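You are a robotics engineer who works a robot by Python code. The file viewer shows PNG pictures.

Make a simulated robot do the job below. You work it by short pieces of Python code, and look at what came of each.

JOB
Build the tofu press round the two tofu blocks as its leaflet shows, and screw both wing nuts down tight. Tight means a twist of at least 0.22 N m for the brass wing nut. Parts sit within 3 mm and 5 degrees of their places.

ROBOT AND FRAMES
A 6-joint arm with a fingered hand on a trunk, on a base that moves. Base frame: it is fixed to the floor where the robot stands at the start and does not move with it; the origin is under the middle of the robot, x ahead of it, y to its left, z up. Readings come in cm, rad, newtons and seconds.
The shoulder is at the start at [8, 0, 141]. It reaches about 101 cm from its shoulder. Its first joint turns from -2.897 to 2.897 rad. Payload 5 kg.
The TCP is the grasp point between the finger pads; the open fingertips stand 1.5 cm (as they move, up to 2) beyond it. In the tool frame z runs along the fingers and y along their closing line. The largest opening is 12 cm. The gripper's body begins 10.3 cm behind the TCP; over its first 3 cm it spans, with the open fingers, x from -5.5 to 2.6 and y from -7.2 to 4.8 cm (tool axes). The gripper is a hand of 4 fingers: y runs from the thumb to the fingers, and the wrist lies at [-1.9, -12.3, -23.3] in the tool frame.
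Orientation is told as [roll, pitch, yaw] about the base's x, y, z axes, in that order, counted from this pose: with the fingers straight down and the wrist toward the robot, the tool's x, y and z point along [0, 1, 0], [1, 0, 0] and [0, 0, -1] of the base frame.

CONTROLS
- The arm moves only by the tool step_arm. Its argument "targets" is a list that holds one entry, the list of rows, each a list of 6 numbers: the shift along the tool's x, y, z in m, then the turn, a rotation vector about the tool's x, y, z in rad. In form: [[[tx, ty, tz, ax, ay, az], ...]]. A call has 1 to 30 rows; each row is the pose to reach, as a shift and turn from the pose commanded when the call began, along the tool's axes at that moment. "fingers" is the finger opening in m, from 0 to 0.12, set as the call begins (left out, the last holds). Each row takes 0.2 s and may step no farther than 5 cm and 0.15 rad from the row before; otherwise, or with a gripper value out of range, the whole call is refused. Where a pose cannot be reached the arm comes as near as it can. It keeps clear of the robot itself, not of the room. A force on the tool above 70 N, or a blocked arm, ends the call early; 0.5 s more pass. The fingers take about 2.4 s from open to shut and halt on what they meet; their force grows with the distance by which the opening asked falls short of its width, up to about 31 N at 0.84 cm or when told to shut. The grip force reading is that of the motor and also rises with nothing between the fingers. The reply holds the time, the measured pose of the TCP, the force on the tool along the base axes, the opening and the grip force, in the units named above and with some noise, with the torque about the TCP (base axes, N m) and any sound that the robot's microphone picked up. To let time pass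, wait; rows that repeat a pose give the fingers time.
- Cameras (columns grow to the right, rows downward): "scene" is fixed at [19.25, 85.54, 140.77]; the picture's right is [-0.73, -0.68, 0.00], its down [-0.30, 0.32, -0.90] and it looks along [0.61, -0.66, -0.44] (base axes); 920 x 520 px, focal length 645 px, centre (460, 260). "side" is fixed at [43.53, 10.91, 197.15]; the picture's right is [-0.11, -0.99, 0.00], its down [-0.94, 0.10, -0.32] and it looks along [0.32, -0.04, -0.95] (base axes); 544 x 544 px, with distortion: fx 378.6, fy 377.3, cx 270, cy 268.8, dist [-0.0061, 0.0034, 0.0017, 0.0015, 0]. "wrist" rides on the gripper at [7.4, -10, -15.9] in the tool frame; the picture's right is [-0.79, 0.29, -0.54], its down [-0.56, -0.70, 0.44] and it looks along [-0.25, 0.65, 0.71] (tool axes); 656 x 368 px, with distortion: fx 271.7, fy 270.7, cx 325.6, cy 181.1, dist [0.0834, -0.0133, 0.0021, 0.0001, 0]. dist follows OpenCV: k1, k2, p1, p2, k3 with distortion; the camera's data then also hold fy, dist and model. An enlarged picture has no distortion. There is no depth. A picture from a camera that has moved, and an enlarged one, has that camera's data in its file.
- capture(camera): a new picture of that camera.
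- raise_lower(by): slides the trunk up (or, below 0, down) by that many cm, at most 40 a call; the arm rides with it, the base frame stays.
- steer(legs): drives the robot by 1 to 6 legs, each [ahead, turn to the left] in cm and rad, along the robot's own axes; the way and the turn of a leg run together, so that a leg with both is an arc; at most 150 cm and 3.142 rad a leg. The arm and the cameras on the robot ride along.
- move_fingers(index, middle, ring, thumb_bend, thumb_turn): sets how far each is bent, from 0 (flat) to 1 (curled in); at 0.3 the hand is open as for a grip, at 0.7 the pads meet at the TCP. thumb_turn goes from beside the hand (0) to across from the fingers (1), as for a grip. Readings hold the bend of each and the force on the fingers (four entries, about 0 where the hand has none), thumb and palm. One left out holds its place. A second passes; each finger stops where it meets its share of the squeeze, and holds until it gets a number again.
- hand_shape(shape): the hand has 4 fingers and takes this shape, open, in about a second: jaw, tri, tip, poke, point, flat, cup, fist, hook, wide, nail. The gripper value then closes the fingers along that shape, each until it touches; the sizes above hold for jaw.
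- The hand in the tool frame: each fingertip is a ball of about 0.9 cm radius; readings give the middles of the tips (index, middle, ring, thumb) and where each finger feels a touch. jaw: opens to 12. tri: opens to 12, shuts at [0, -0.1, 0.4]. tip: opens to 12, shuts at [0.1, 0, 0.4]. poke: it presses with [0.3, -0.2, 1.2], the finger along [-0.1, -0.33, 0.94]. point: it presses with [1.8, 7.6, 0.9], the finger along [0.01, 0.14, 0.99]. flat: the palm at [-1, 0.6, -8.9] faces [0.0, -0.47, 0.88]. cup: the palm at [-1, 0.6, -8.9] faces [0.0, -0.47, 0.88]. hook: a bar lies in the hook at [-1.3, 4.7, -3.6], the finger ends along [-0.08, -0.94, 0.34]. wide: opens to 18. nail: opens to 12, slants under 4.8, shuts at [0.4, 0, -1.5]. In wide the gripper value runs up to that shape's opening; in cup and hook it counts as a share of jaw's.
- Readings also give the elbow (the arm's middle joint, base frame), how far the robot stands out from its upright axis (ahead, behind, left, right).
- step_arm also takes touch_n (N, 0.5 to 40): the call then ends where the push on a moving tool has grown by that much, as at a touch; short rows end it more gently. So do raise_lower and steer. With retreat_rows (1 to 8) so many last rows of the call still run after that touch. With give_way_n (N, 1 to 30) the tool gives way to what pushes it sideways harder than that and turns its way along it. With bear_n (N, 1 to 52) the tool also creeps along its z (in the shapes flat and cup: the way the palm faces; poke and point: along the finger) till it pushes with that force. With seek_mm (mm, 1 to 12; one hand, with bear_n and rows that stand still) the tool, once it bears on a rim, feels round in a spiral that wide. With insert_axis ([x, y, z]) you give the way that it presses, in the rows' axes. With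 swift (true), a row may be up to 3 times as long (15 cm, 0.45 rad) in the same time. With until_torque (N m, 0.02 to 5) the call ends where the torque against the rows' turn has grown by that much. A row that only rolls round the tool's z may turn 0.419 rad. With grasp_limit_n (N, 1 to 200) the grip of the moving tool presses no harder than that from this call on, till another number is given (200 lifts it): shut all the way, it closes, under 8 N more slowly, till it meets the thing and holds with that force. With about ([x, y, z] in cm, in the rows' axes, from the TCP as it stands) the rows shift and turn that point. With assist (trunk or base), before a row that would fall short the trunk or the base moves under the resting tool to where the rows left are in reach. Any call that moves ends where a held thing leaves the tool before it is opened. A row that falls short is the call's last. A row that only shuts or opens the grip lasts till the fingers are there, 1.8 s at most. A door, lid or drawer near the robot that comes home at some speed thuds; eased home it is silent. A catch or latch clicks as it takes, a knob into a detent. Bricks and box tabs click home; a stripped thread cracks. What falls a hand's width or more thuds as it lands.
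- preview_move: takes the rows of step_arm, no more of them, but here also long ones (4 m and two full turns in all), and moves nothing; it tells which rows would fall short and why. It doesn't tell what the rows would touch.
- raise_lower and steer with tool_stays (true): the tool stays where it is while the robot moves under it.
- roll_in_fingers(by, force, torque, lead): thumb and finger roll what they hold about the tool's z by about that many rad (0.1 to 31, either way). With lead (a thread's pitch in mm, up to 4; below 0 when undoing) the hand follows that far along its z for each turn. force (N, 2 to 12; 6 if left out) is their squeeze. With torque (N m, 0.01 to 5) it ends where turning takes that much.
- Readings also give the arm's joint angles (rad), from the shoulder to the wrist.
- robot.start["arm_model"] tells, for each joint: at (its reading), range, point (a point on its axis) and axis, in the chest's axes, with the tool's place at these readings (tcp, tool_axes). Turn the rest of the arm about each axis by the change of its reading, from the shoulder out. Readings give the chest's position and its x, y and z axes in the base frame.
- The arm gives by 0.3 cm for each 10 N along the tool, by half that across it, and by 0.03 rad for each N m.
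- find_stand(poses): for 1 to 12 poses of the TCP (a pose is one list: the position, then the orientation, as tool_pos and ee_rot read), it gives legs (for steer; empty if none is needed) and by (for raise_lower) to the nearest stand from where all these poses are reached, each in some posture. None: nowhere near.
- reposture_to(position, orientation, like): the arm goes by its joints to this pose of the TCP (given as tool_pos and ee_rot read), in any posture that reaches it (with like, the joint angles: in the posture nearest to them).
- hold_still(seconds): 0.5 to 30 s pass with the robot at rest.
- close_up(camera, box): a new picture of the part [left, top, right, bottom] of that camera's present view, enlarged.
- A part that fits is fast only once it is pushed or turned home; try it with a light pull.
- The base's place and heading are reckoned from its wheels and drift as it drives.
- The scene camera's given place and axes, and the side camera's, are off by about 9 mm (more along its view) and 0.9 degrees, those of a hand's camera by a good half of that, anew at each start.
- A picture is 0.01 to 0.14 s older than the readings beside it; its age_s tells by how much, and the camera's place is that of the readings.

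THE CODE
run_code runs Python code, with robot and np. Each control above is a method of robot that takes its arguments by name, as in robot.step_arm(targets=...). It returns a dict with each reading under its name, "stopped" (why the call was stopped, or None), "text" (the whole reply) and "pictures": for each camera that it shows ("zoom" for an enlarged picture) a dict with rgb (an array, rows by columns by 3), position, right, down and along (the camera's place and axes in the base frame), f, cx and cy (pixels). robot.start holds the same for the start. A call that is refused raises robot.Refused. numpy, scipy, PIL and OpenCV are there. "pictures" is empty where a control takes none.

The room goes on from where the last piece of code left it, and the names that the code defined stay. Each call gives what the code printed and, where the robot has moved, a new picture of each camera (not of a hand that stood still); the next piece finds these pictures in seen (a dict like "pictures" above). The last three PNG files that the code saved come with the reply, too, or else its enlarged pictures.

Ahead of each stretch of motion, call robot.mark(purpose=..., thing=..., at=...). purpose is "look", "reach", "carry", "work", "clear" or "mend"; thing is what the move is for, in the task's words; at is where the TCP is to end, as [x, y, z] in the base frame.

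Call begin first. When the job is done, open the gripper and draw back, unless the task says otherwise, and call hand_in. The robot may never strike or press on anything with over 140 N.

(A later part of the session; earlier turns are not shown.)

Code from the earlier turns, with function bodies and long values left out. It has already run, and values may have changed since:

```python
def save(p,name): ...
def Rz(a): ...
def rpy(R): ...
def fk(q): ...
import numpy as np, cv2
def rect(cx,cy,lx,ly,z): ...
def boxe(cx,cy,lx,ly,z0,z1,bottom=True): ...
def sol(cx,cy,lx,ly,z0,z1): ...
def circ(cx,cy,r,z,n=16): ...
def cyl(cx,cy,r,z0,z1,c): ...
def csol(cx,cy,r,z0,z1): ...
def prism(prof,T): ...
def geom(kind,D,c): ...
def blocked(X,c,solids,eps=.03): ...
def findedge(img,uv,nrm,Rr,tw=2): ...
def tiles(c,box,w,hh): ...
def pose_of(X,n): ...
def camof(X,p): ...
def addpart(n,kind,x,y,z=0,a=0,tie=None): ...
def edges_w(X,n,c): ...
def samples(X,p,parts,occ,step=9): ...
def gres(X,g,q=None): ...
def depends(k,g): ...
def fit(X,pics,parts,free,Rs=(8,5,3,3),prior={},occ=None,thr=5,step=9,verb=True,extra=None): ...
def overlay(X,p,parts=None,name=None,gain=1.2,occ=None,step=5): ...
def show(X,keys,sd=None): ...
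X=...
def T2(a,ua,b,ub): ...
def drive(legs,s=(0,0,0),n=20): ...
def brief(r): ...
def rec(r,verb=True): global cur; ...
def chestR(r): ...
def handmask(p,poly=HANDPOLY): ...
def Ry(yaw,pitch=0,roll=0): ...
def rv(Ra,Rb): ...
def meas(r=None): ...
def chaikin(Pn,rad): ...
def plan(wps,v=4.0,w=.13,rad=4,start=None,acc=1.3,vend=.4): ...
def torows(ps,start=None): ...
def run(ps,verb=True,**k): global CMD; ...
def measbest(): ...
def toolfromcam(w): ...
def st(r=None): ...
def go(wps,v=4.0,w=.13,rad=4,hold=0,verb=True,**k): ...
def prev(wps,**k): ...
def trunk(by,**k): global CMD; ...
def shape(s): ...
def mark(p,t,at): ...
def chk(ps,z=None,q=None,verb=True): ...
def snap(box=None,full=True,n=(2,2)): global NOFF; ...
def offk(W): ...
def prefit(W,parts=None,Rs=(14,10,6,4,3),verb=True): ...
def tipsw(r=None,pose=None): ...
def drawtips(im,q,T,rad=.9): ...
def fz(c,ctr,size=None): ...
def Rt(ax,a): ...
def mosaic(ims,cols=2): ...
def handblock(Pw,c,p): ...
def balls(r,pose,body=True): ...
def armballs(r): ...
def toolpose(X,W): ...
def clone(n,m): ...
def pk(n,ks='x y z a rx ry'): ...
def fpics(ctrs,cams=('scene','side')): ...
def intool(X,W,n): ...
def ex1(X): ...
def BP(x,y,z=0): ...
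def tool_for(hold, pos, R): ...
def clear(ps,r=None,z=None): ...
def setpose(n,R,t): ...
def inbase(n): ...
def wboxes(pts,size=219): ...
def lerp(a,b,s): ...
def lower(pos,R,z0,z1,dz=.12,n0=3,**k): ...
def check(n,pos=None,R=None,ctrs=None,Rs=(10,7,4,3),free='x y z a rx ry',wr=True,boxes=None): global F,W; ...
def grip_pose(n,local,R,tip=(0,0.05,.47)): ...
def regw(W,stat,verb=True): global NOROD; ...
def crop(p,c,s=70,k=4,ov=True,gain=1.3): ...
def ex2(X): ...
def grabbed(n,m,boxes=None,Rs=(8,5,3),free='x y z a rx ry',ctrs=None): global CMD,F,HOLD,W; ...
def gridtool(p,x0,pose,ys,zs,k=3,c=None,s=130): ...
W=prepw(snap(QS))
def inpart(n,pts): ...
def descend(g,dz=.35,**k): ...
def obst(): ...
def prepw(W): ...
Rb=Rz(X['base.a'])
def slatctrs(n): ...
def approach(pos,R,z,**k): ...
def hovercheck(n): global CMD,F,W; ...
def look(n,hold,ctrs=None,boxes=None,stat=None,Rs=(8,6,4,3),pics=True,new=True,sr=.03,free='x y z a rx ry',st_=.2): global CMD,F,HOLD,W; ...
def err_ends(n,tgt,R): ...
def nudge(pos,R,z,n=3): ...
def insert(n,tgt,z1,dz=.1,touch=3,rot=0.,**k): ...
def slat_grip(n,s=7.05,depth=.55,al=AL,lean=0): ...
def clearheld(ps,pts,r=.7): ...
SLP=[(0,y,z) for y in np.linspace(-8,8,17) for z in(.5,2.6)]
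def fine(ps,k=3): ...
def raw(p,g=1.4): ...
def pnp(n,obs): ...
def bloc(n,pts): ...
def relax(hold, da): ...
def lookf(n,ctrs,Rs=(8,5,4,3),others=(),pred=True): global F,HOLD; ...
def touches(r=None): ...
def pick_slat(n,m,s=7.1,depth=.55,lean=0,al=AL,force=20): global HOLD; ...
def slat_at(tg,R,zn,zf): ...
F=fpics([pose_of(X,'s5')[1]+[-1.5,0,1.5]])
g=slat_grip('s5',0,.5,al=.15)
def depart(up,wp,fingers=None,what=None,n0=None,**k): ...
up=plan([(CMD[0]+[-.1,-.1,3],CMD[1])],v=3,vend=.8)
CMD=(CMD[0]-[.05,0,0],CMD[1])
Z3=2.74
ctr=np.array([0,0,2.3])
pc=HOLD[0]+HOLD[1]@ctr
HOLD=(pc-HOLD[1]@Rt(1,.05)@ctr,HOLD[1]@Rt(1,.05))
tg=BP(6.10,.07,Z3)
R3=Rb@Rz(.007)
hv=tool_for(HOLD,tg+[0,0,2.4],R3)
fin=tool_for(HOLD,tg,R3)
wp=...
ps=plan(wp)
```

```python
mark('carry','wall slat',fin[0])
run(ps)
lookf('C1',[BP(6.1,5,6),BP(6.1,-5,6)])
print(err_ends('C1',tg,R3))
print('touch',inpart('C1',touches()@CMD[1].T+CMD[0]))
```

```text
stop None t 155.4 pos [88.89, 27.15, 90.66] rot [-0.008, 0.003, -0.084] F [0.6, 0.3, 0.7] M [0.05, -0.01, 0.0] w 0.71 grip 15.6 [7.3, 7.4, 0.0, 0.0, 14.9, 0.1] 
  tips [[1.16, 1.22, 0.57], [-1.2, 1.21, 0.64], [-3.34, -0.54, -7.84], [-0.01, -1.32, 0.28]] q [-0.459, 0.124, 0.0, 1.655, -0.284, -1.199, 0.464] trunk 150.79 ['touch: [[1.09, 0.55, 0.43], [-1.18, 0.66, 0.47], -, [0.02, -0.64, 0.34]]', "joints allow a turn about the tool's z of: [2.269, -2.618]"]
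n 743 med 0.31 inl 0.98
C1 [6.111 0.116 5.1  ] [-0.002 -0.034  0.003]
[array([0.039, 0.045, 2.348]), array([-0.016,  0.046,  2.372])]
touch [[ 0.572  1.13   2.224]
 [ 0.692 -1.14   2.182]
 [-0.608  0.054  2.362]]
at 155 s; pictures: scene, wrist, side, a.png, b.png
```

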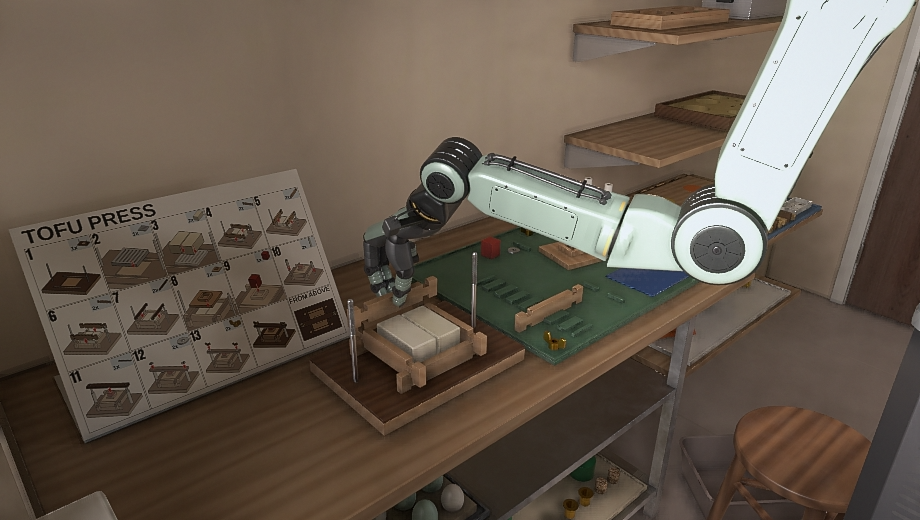

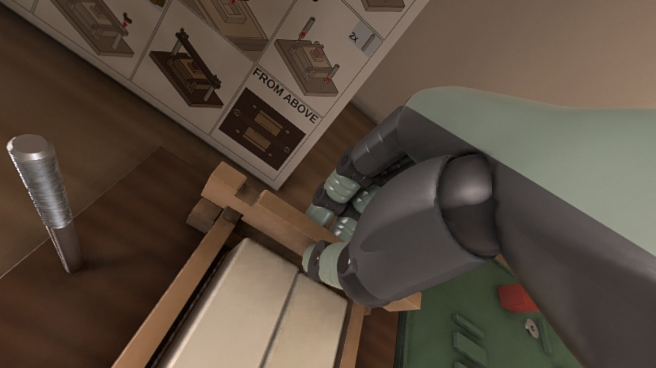

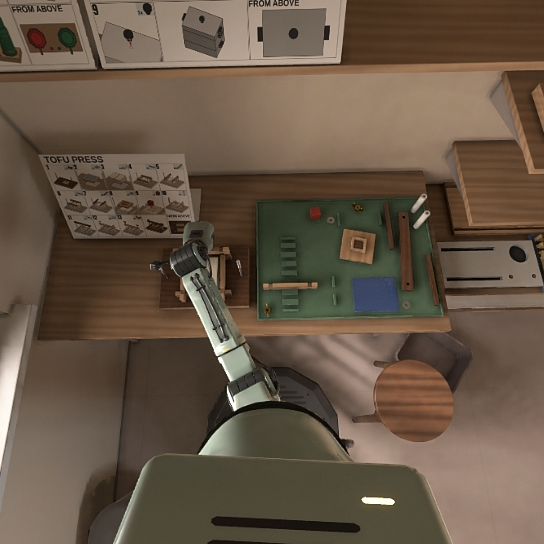

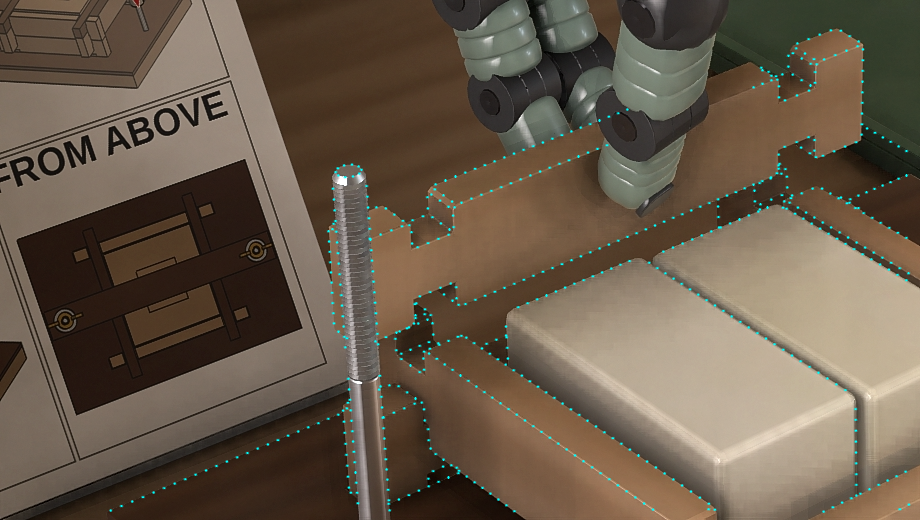

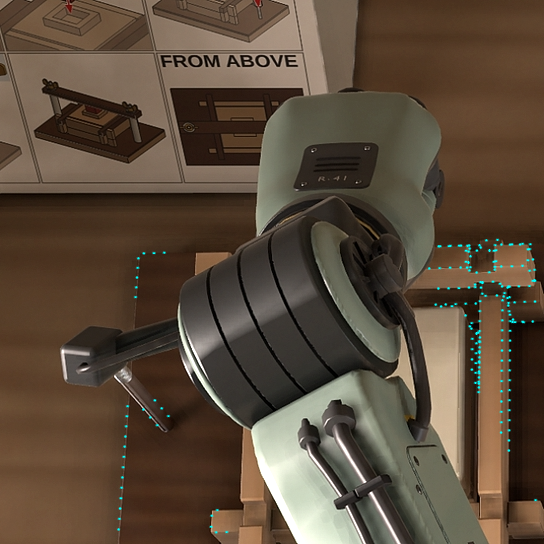

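```python
a=tool_for(HOLD,tg+[0,0,1.05],R3)
ps=plan([(a[0]+[0,0,.5],a[1]),a],v=.6,w=.03,rad=.2,acc=.3,vend=.15);run(ps,verb=False)
lookf('C1',[BP(6.1,5,4.5),BP(6.1,-5,4.5)])
print(err_ends('C1',tg,R3))
```

```text
n 626 med 0.32 inl 0.99
C1 [6.11  0.076 3.86 ] [ 0.004 -0.005  0.005]
[array([0.027, 0.005, 1.151]), array([-0.007,  0.006,  1.09 ])]
at 157 s; pictures: scene, wrist, side, a.png, b.png
```

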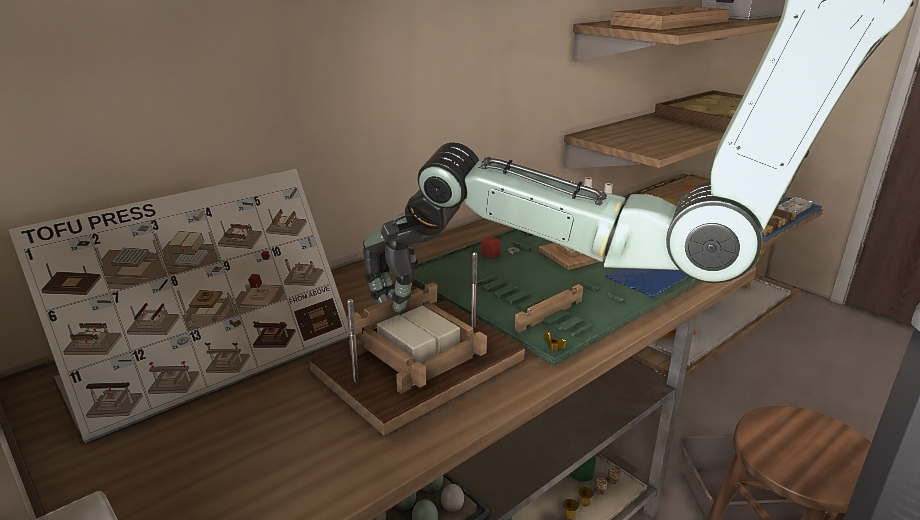

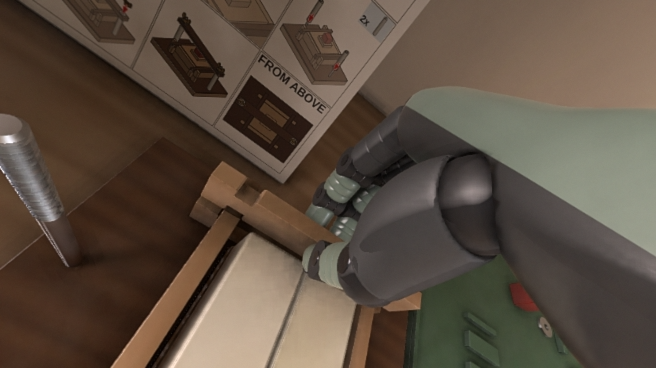

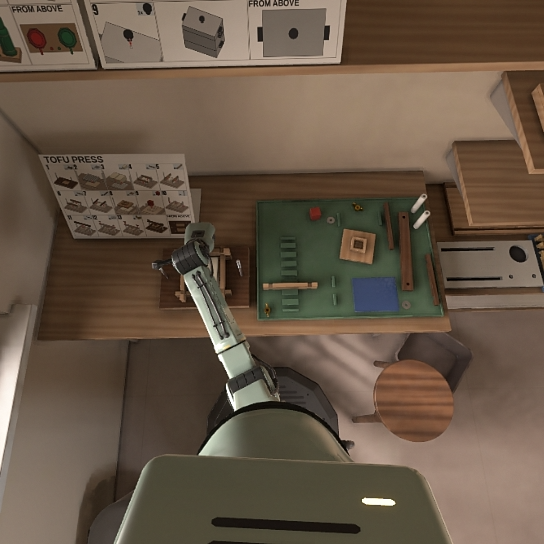

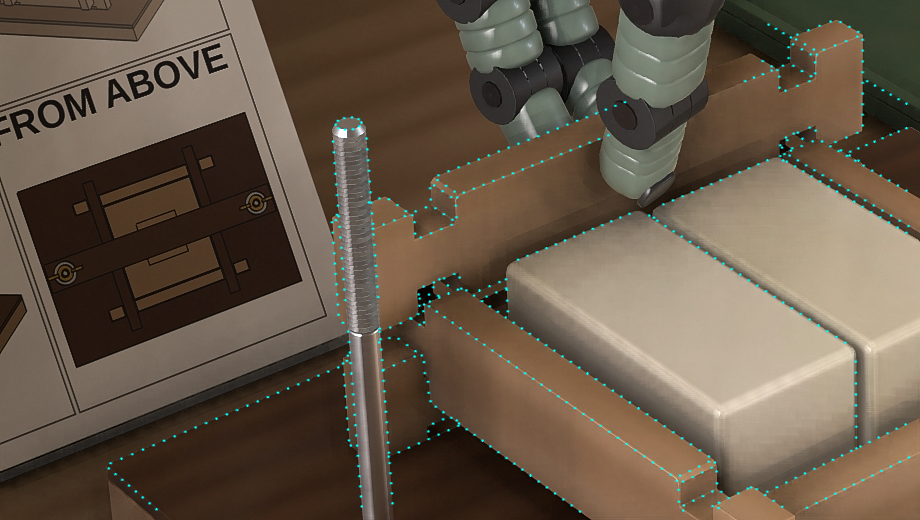

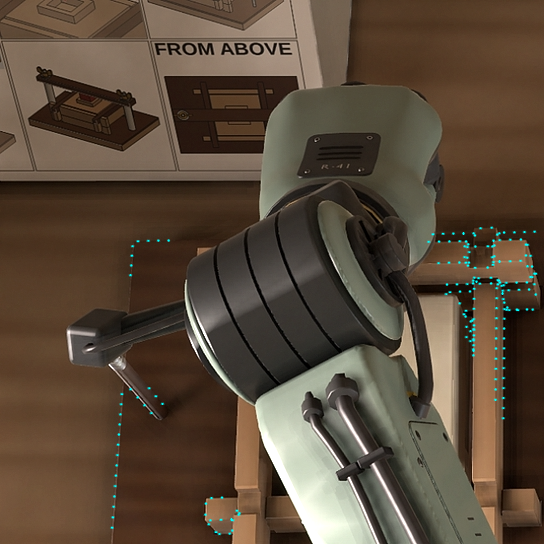

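```python
ps=[(CMD[0]-[0,0,d],CMD[1]) for d in (.14,.28,.4,.5,.58)]
r=run(ps,touch_n=2)
lookf('C1',[BP(6.1,5,4.5),BP(6.1,-5,4.5)])
print(err_ends('C1',tg,R3))
save(raw(fz('scene',BP(5,0,5),size=110)),'b.png')
```

```text
stop stopped in row 3: the force on the tool changed by as much as was asked; the commanded pose now lies on the row's line, as far along as the tool got t 157.7 pos [88.91, 27.0, 89.19] rot [-0.002, 0.032, -0.084] F [0.3, 0.3, -0.4] M [0.0, -0.01, -0.03] w 0.72 grip 16.4 [7.4, 7.6, 0.0, 0.1, 15.8, 0.1] 
  tips [[1.16, 1.22, 0.57], [-1.2, 1.21, 0.64], [-3.34, -0.54, -7.84], [-0.01, -1.32, 0.28]] q [-0.447, 0.138, 0.0, 1.602, -0.264, -1.183, 0.459] trunk 150.79 ['touch: [[1.06, 0.63, 0.51], [-1.27, 0.59, 0.57], -, [-0.02, -0.76, 0.41]]', "joints allow a turn about the tool's z of: [1.92, -2.443]", "stopped in row 3: the force on the tool changed by as much as was asked; the commanded pose now lies on the row's line, as far along as the tool got"]
n 609 med 0.33 inl 0.97
C1 [6.147 0.079 3.608] [ 0.006 -0.004  0.006]
[array([0.051, 0.009, 0.909]), array([0.043, 0.009, 0.827])]
at 158 s; pictures: scene, wrist, side, a.png, b.png
```

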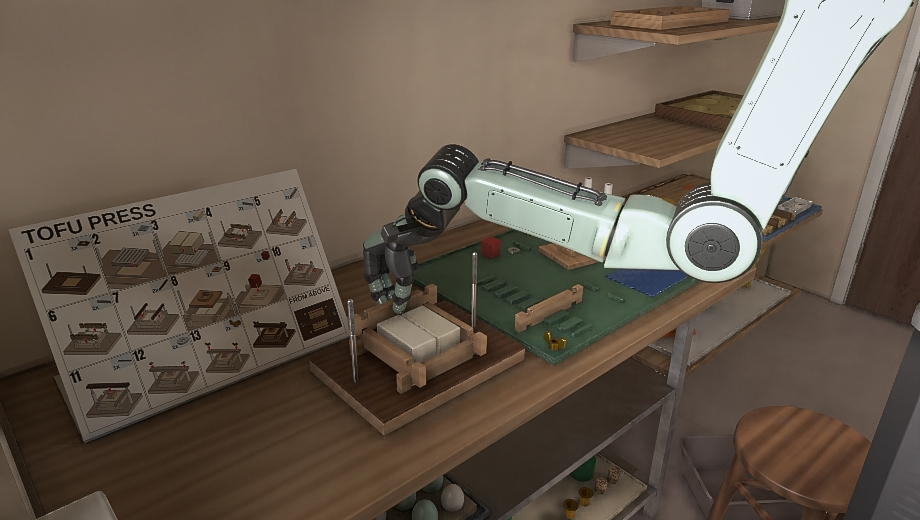

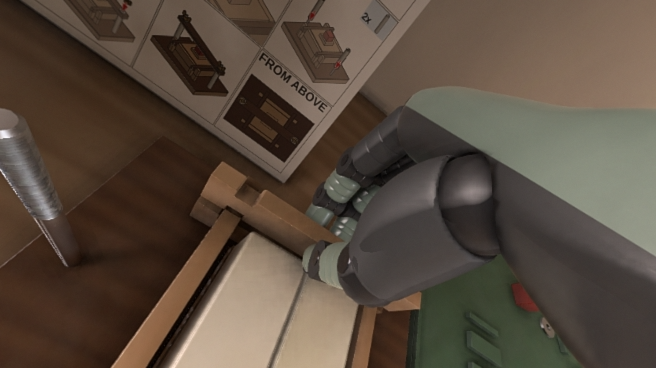

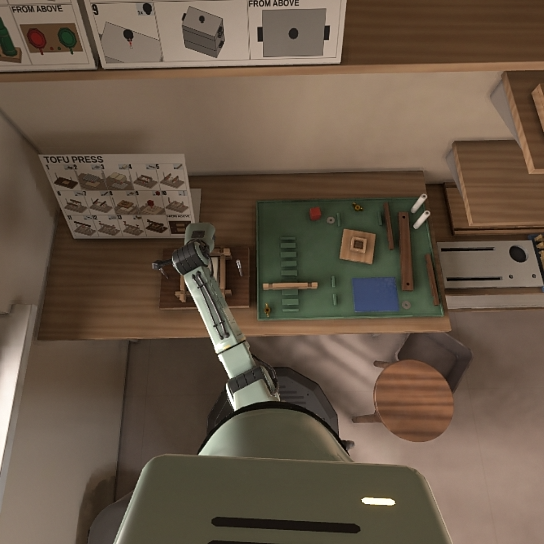

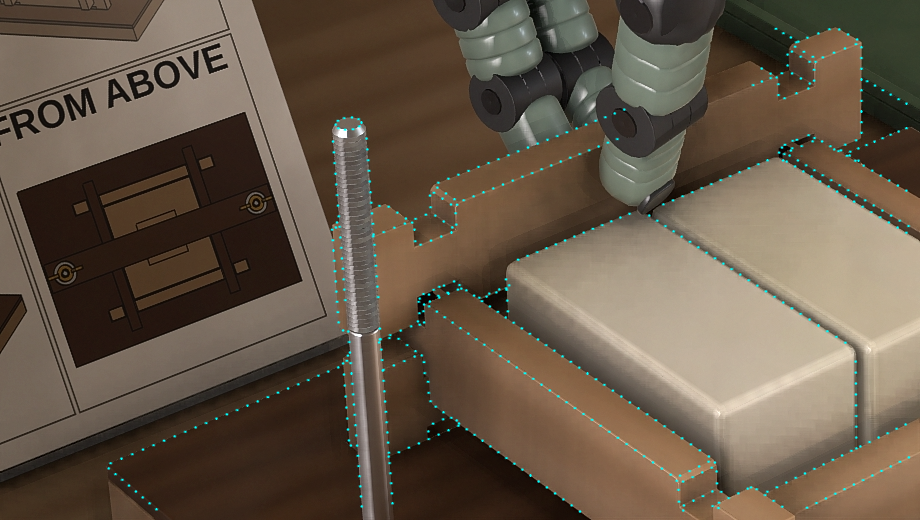

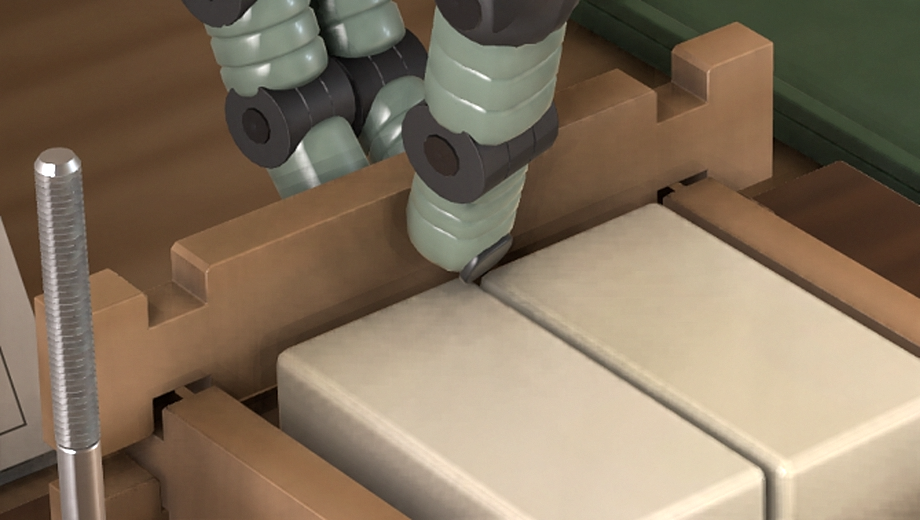

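```python
ps=[(CMD[0]-[.04,0,d],CMD[1]) for d in (.08,.16,.24,.32,.38)]
r=run(ps,touch_n=3)
lookf('C1',[BP(6.1,5,4.5),BP(6.1,-5,4.5)])
print(err_ends('C1',tg,R3))
save(raw(fz('scene',BP(5,0,5),size=110)),'b.png')
```

```text
stop stopped in row 4: the force on the tool changed by as much as was asked; the commanded pose now lies on the row's line, as far along as the tool got t 158.9 pos [88.88, 26.97, 89.18] rot [-0.002, 0.032, -0.084] F [0.4, 0.2, 0.7] M [0.03, 0.02, 0.0] w 0.71 grip 16.4 [7.3, 7.7, 0.0, 0.1, 16.1, 0.0] 
  tips [[1.16, 1.22, 0.57], [-1.2, 1.21, 0.64], [-3.34, -0.54, -7.84], [-0.01, -1.32, 0.28]] q [-0.447, 0.136, 0.0, 1.602, -0.262, -1.183, 0.459] trunk 150.78 ['touch: [[1.08, 0.63, 0.5], [-1.24, 0.58, 0.47], -, [0.03, -0.7, 0.4]]', "joints allow a turn about the tool's z of: [1.92, -2.443]", "stopped in row 4: the force on the tool changed by as much as was asked; the commanded pose now lies on the row's line, as far along as the tool got"]
n 615 med 0.35 inl 0.96
C1 [6.115 0.054 3.602] [ 0.006 -0.     0.007]
[array([ 0.018, -0.017,  0.906]), array([ 0.012, -0.016,  0.818])]
at 159 s; pictures: scene, wrist, side, a.png, b.png
```

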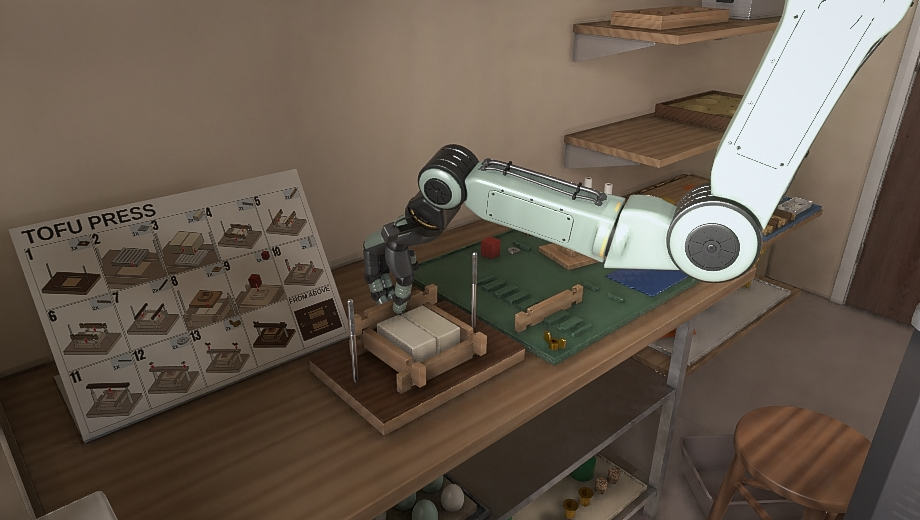

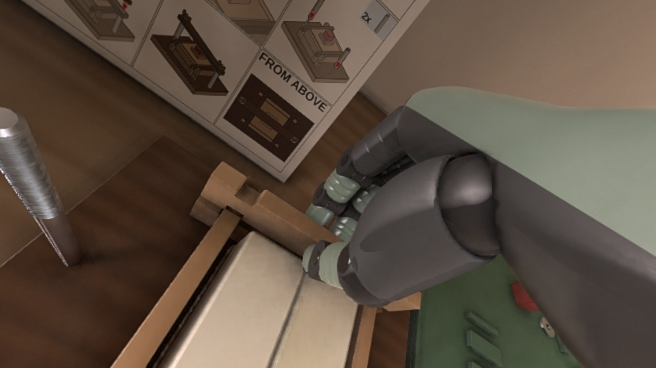

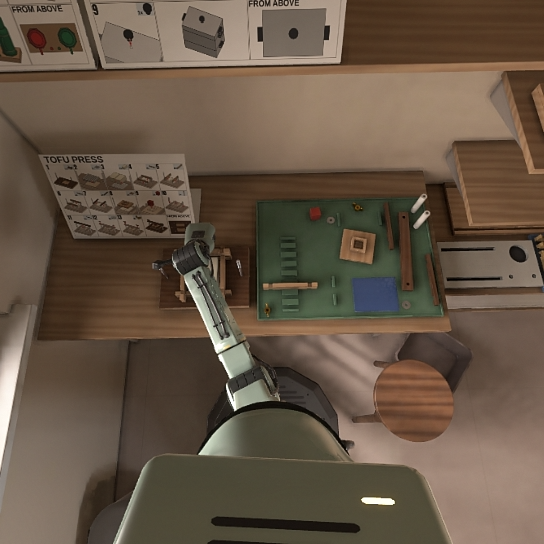

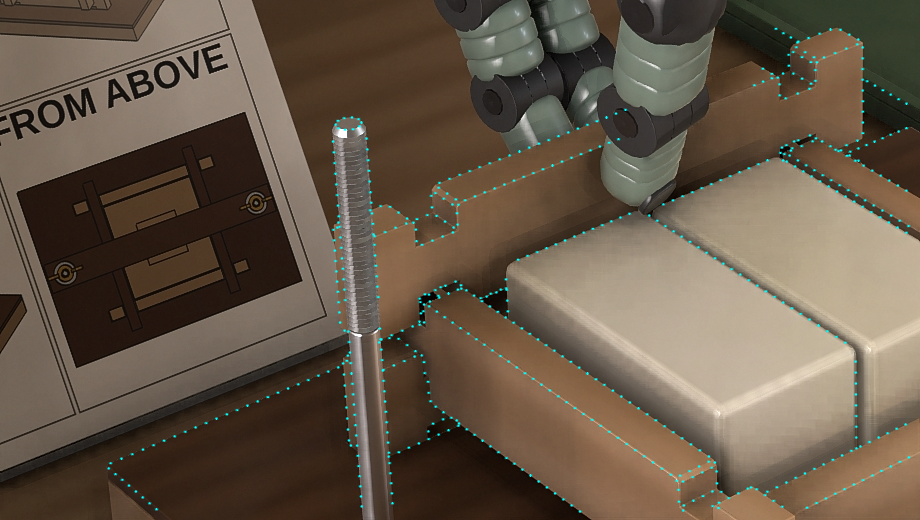

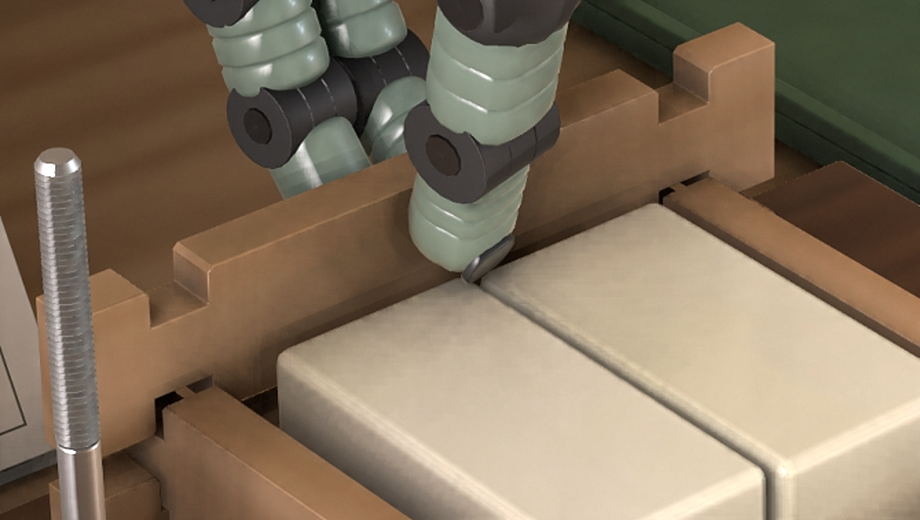

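```python
r=run([CMD],grasp_limit_n=2)
lookf('C1',[BP(6.1,5,4.5),BP(6.1,-5,4.5)])
print(err_ends('C1',tg,R3))
```

```text
stop None t 159.6 pos [88.9, 26.97, 89.18] rot [-0.002, 0.032, -0.084] F [0.4, 0.2, 0.8] M [0.01, 0.01, -0.01] w 0.78 grip 4.6 [3.5, 3.6, 0.0, 0.0, 8.6, 0.1] 
  tips [[1.21, 1.21, 0.55], [-1.12, 1.28, 0.54], [-3.34, -0.54, -7.84], [0.01, -1.38, 0.27]] q [-0.447, 0.136, 0.0, 1.602, -0.264, -1.183, 0.459] trunk 150.79 ['mean force: [0.22, -0.27, 0.67]', 'touch: [[1.11, 0.68, 0.57], [-1.06, 0.64, 0.46], -, [0.1, -0.81, 0.44]]', "joints allow a turn about the tool's z of: [1.92, -2.443]"]
n 595 med 0.31 inl 0.98
C1 [6.099 0.092 3.593] [0.013 0.006 0.021]
[array([-0.101,  0.02 ,  0.944]), array([0.098, 0.023, 0.761])]
at 160 s; pictures: scene, wrist, side, a.png, b.png
```

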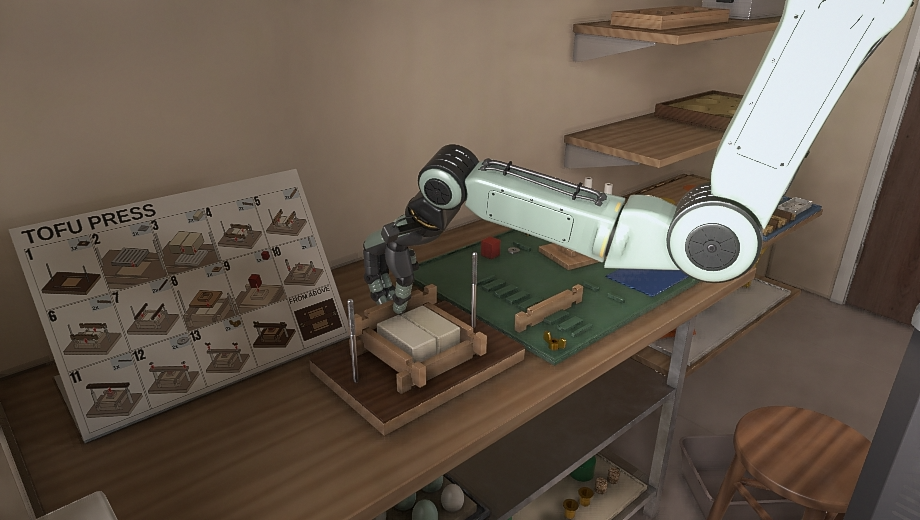

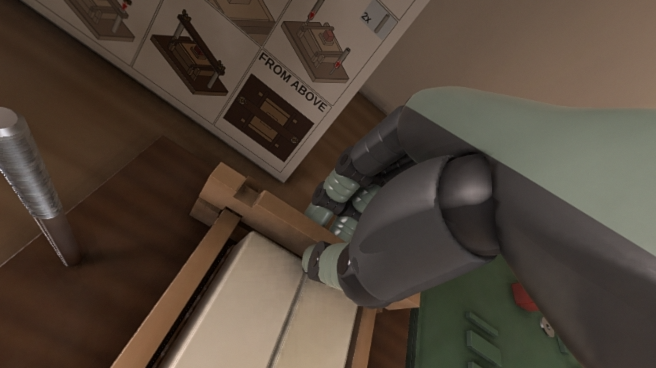

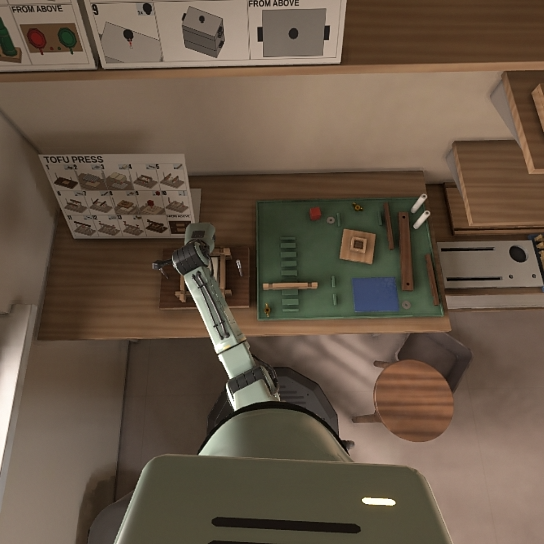

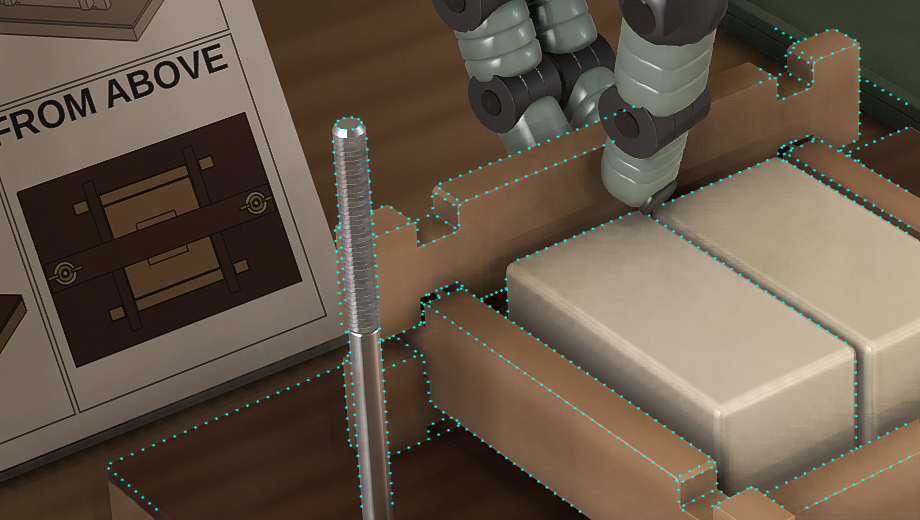

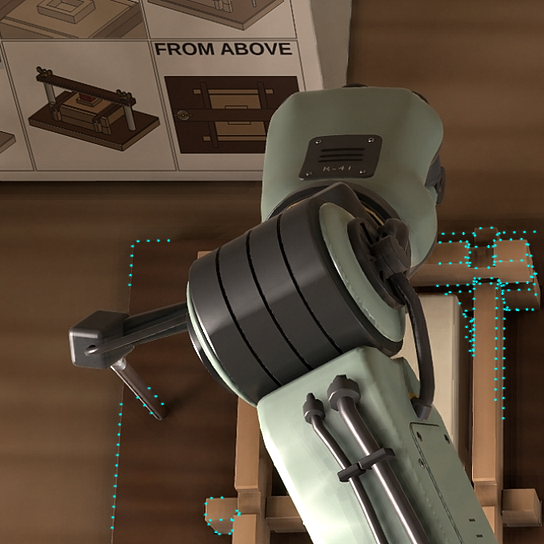

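```python
ps=[(CMD[0],Rz(-d)@CMD[1]@Rt(1,0)) for d in (.008,.015)]
r=run(ps)
lookf('C1',[BP(6.1,5,4.5),BP(6.1,-5,4.5)])
print(err_ends('C1',tg,R3))
```

```text
stop None t 160.5 pos [88.87, 26.97, 89.19] rot [-0.01, 0.039, -0.092] F [-0.5, 0.0, 0.4] M [0.0, -0.02, 0.04] w 0.74 grip 2.7 [1.2, 1.6, 0.0, 0.0, 3.4, 0.1] 
  tips [[1.11, 1.26, 0.49], [-1.12, 1.28, 0.54], [-3.36, -0.73, -7.17], [0.0, -1.53, 0.28]] q [-0.45, 0.141, 0.0, 1.599, -0.272, -1.196, 0.469] trunk 150.79 ['touch: [[1.07, 0.5, 0.54], [-1.12, 0.64, 0.48], -, [0.12, -0.88, 0.62]]', "joints allow a turn about the tool's z of: [1.92, -2.443]"]
n 592 med 0.31 inl 0.98
C1 [5.996 0.059 3.557] [0.006 0.02  0.022]
[array([-0.21 , -0.011,  0.856]), array([ 0.002, -0.01 ,  0.777])]
at 160 s; pictures: scene, wrist, side, a.png, b.png
```

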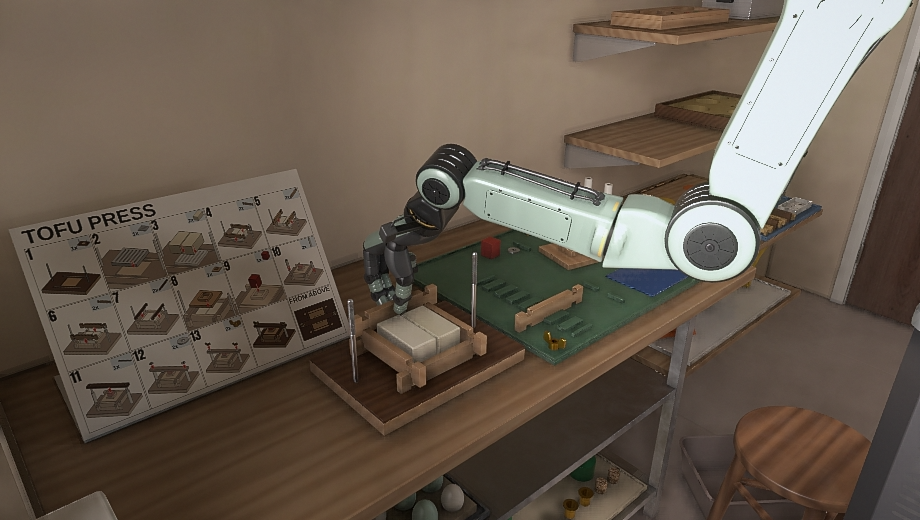

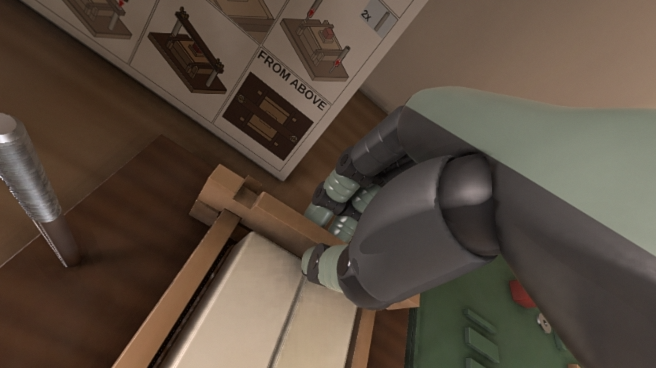

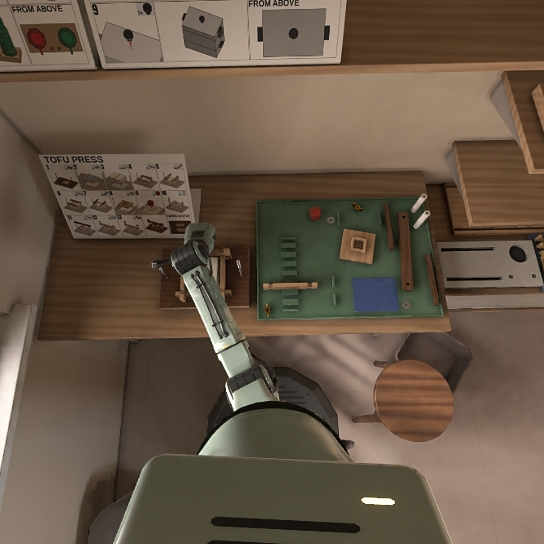

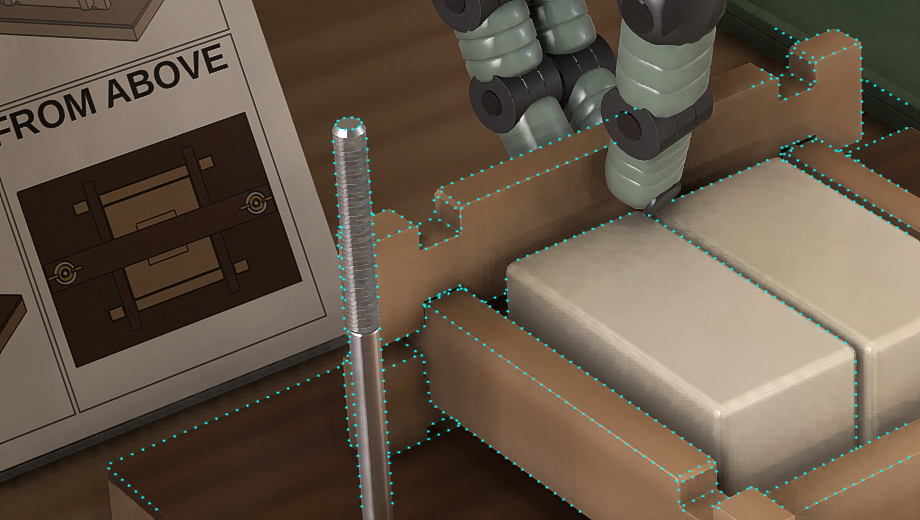

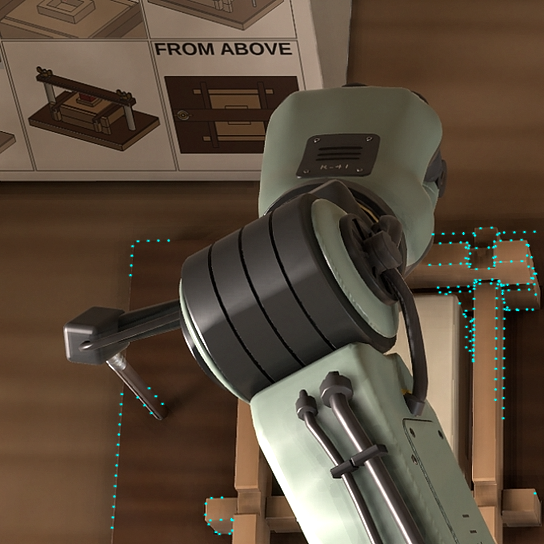

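```python
ps=[(CMD[0]+Rb@[.10*s,0,.02],Rz(-.014*s)@CMD[1]) for s in (.5,1)]
r=run(ps)
lookf('C1',[BP(6.1,5,4.5),BP(6.1,-5,4.5)])
print(err_ends('C1',tg,R3))
```

```text
stop None t 161.1 pos [88.88, 26.95, 89.17] rot [-0.009, 0.037, -0.105] F [-0.1, -0.4, 0.5] M [0.01, 0.0, 0.0] w 0.82 grip 2.3 [1.1, 1.6, 0.1, 0.0, 3.2, 0.0] 
  tips [[1.09, 1.2, 0.56], [-1.12, 1.28, 0.54], [-3.3, -0.72, -7.01], [0.0, -1.53, 0.28]] q [-0.454, 0.143, 0.0, 1.597, -0.281, -1.199, 0.485] trunk 150.79 ['touch: [[1.09, 0.53, 0.47], [-1.03, 0.6, 0.49], -, [0.05, -1.03, 0.61]]', "joints allow a turn about the tool's z of: [1.92, -2.443]"]
n 605 med 0.34 inl 0.97
C1 [5.957 0.032 3.553] [-0.008  0.029  0.023]
[array([-0.255, -0.038,  0.76 ]), array([-0.031, -0.036,  0.866])]
at 161 s; pictures: scene, wrist, side, a.png, b.png
```

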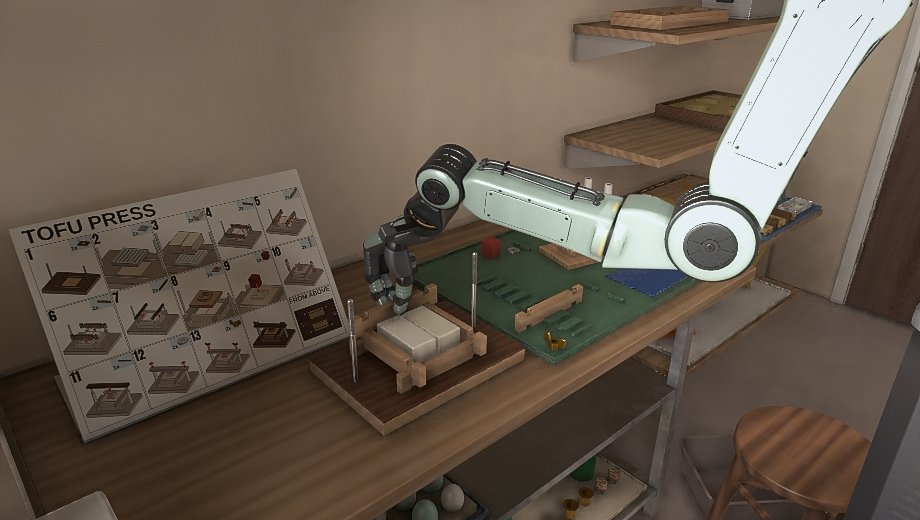

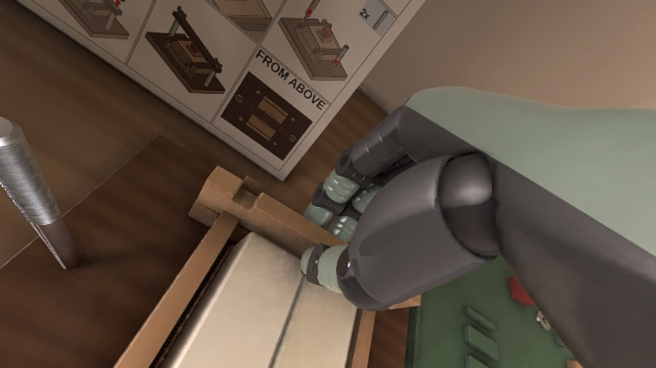

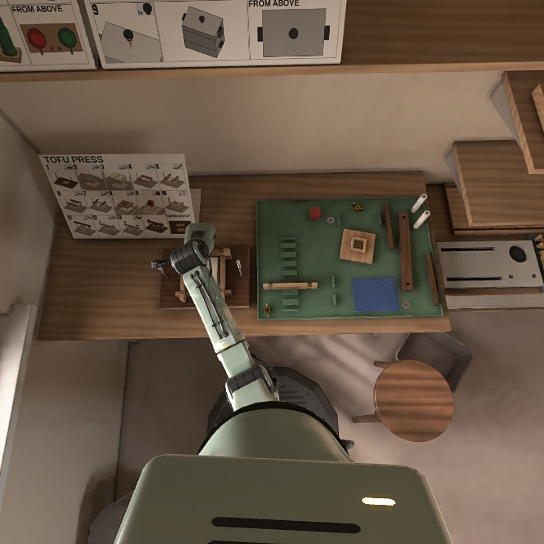

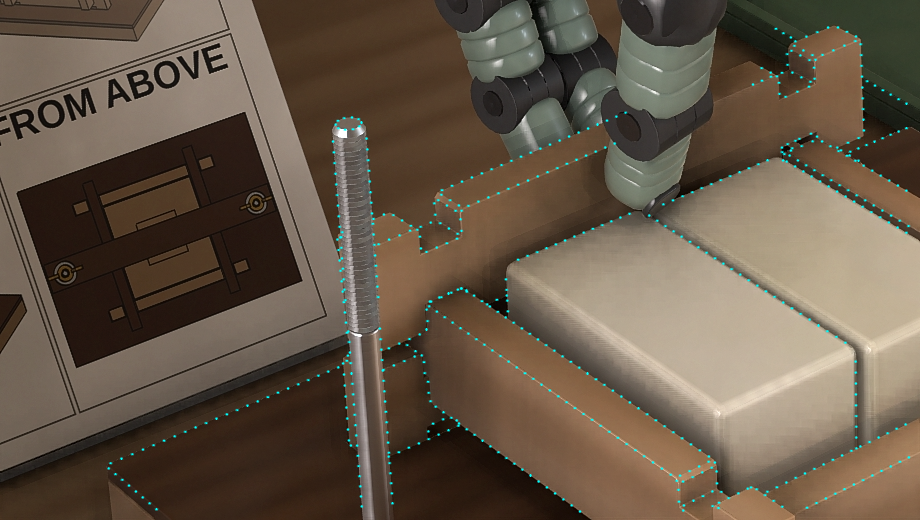

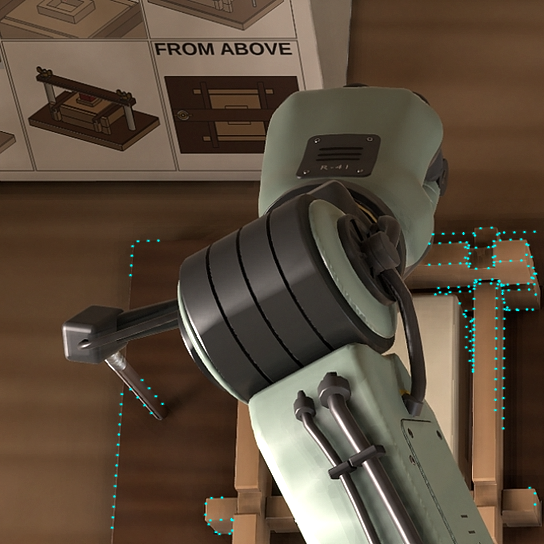

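```python
mark('mend','wall slat',CMD[0]+[.2,0,.1])
ps=[(CMD[0]+Rb@[.2*s,.02*s,.1],CMD[1]) for s in (.4,1)]
r=run(ps)
lookf('C1',[BP(6.1,5,4.5),BP(6.1,-5,4.5)])
print(err_ends('C1',tg,R3))
```

```text
stop None t 161.7 pos [89.09, 27.02, 89.32] rot [-0.009, 0.04, -0.108] F [-0.1, 0.4, -0.5] M [0.01, -0.01, 0.01] w 0.82 grip 2.1 [1.3, 1.1, 0.0, 0.0, 2.4, 0.0] 
  tips [[1.01, 1.31, 0.47], [-1.12, 1.28, 0.54], [-3.3, -0.72, -7.01], [0.0, -1.53, 0.28]] q [-0.452, 0.148, 0.0, 1.593, -0.281, -1.203, 0.485] trunk 150.79 ['touch: [[1.11, 0.52, 0.44], [-1.03, 0.46, 0.54], -, [-0.01, -0.73, 0.28]]', "joints allow a turn about the tool's z of: [1.92, -2.443]"]
n 595 med 0.36 inl 0.96
C1 [6.107 0.066 3.663] [-0.011  0.039  0.004]
[array([ 0.026, -0.005,  0.849]), array([-0.012, -0.004,  0.998])]
at 162 s; pictures: scene, wrist, side, a.png, b.png
```

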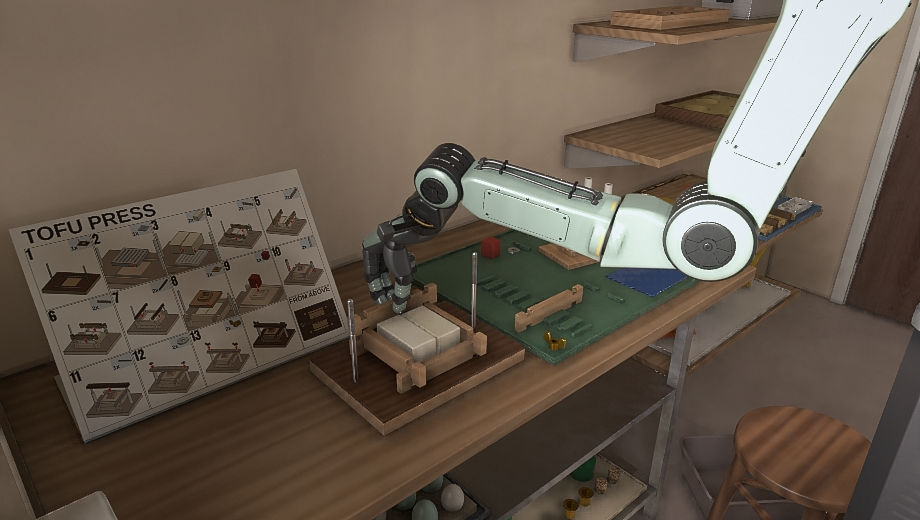

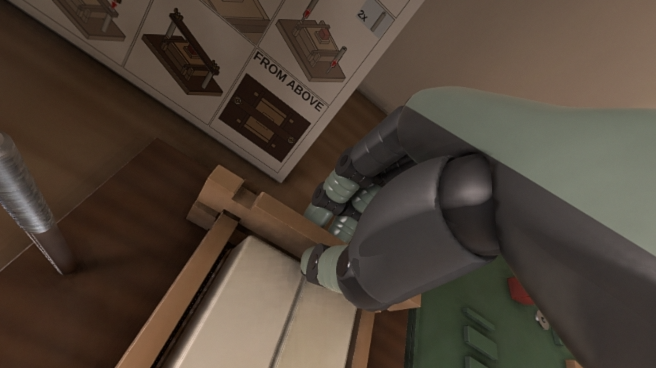

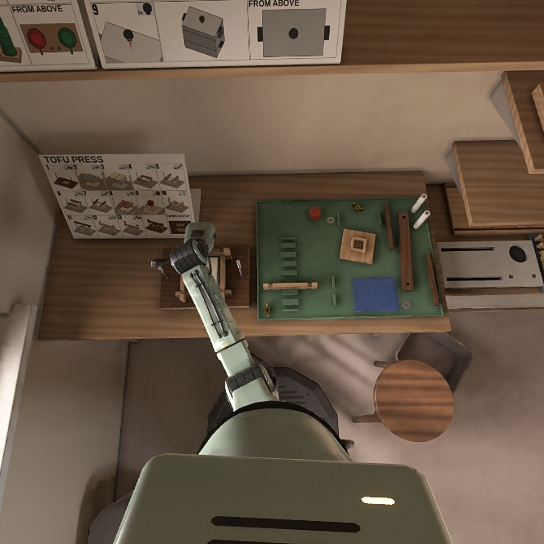

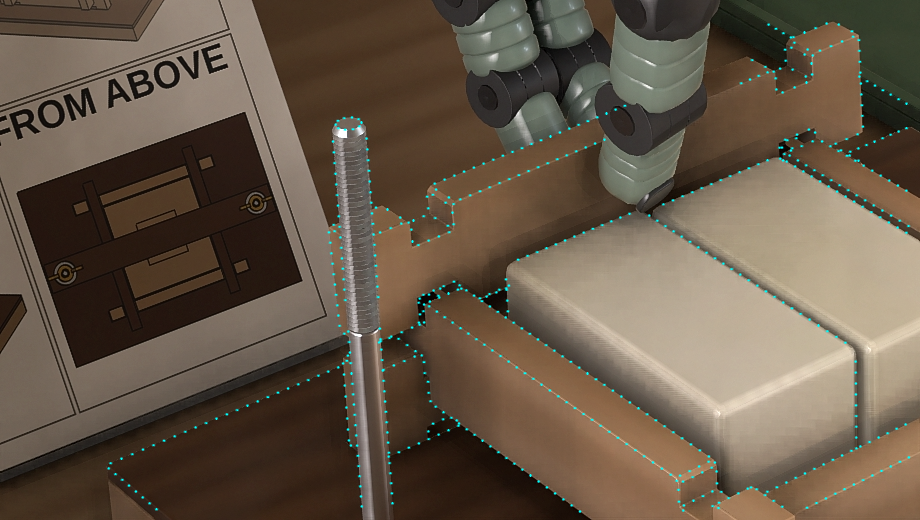

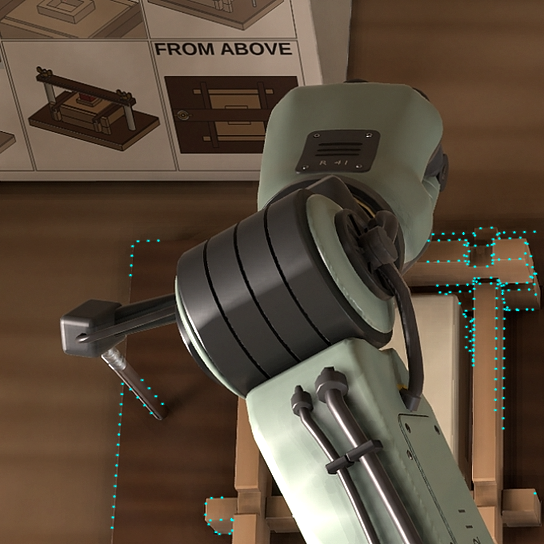

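```python
mark('clear','wall slat',CMD[0]+[0,0,4])
r=run([CMD],fingers=.016)
check('C1',tg,R3,ctrs=[BP(6.1,5,4.5),BP(6.1,-5,4.5)],wr=False)
```

```text
stop None t 163.1 pos [89.09, 27.02, 89.32] rot [-0.009, 0.038, -0.108] F [-0.9, 0.2, 0.0] M [-0.01, 0.03, 0.02] w 1.43 grip 0.0 [0.0, 0.0, 0.0, 0.0, 0.1, 0.0] 
  tips [[1.09, 1.73, 0.45], [-1.12, 1.74, 0.48], [-3.33, -0.79, -6.69], [0.03, -1.79, 0.41]] q [-0.452, 0.148, 0.0, 1.593, -0.281, -1.201, 0.485] trunk 150.79 ['mean force: [0.22, -0.22, -0.17]', "joints allow a turn about the tool's z of: [1.92, -2.443]"]
n 540 med 0.34 inl 0.98
C1 in base [6.032 0.063 2.803] [0.002 0.006 0.012] sd [0.028 0.021 0.019 0.002 0.002 0.008]
at 163 s; pictures: scene, wrist, side, a.png, b.png
```

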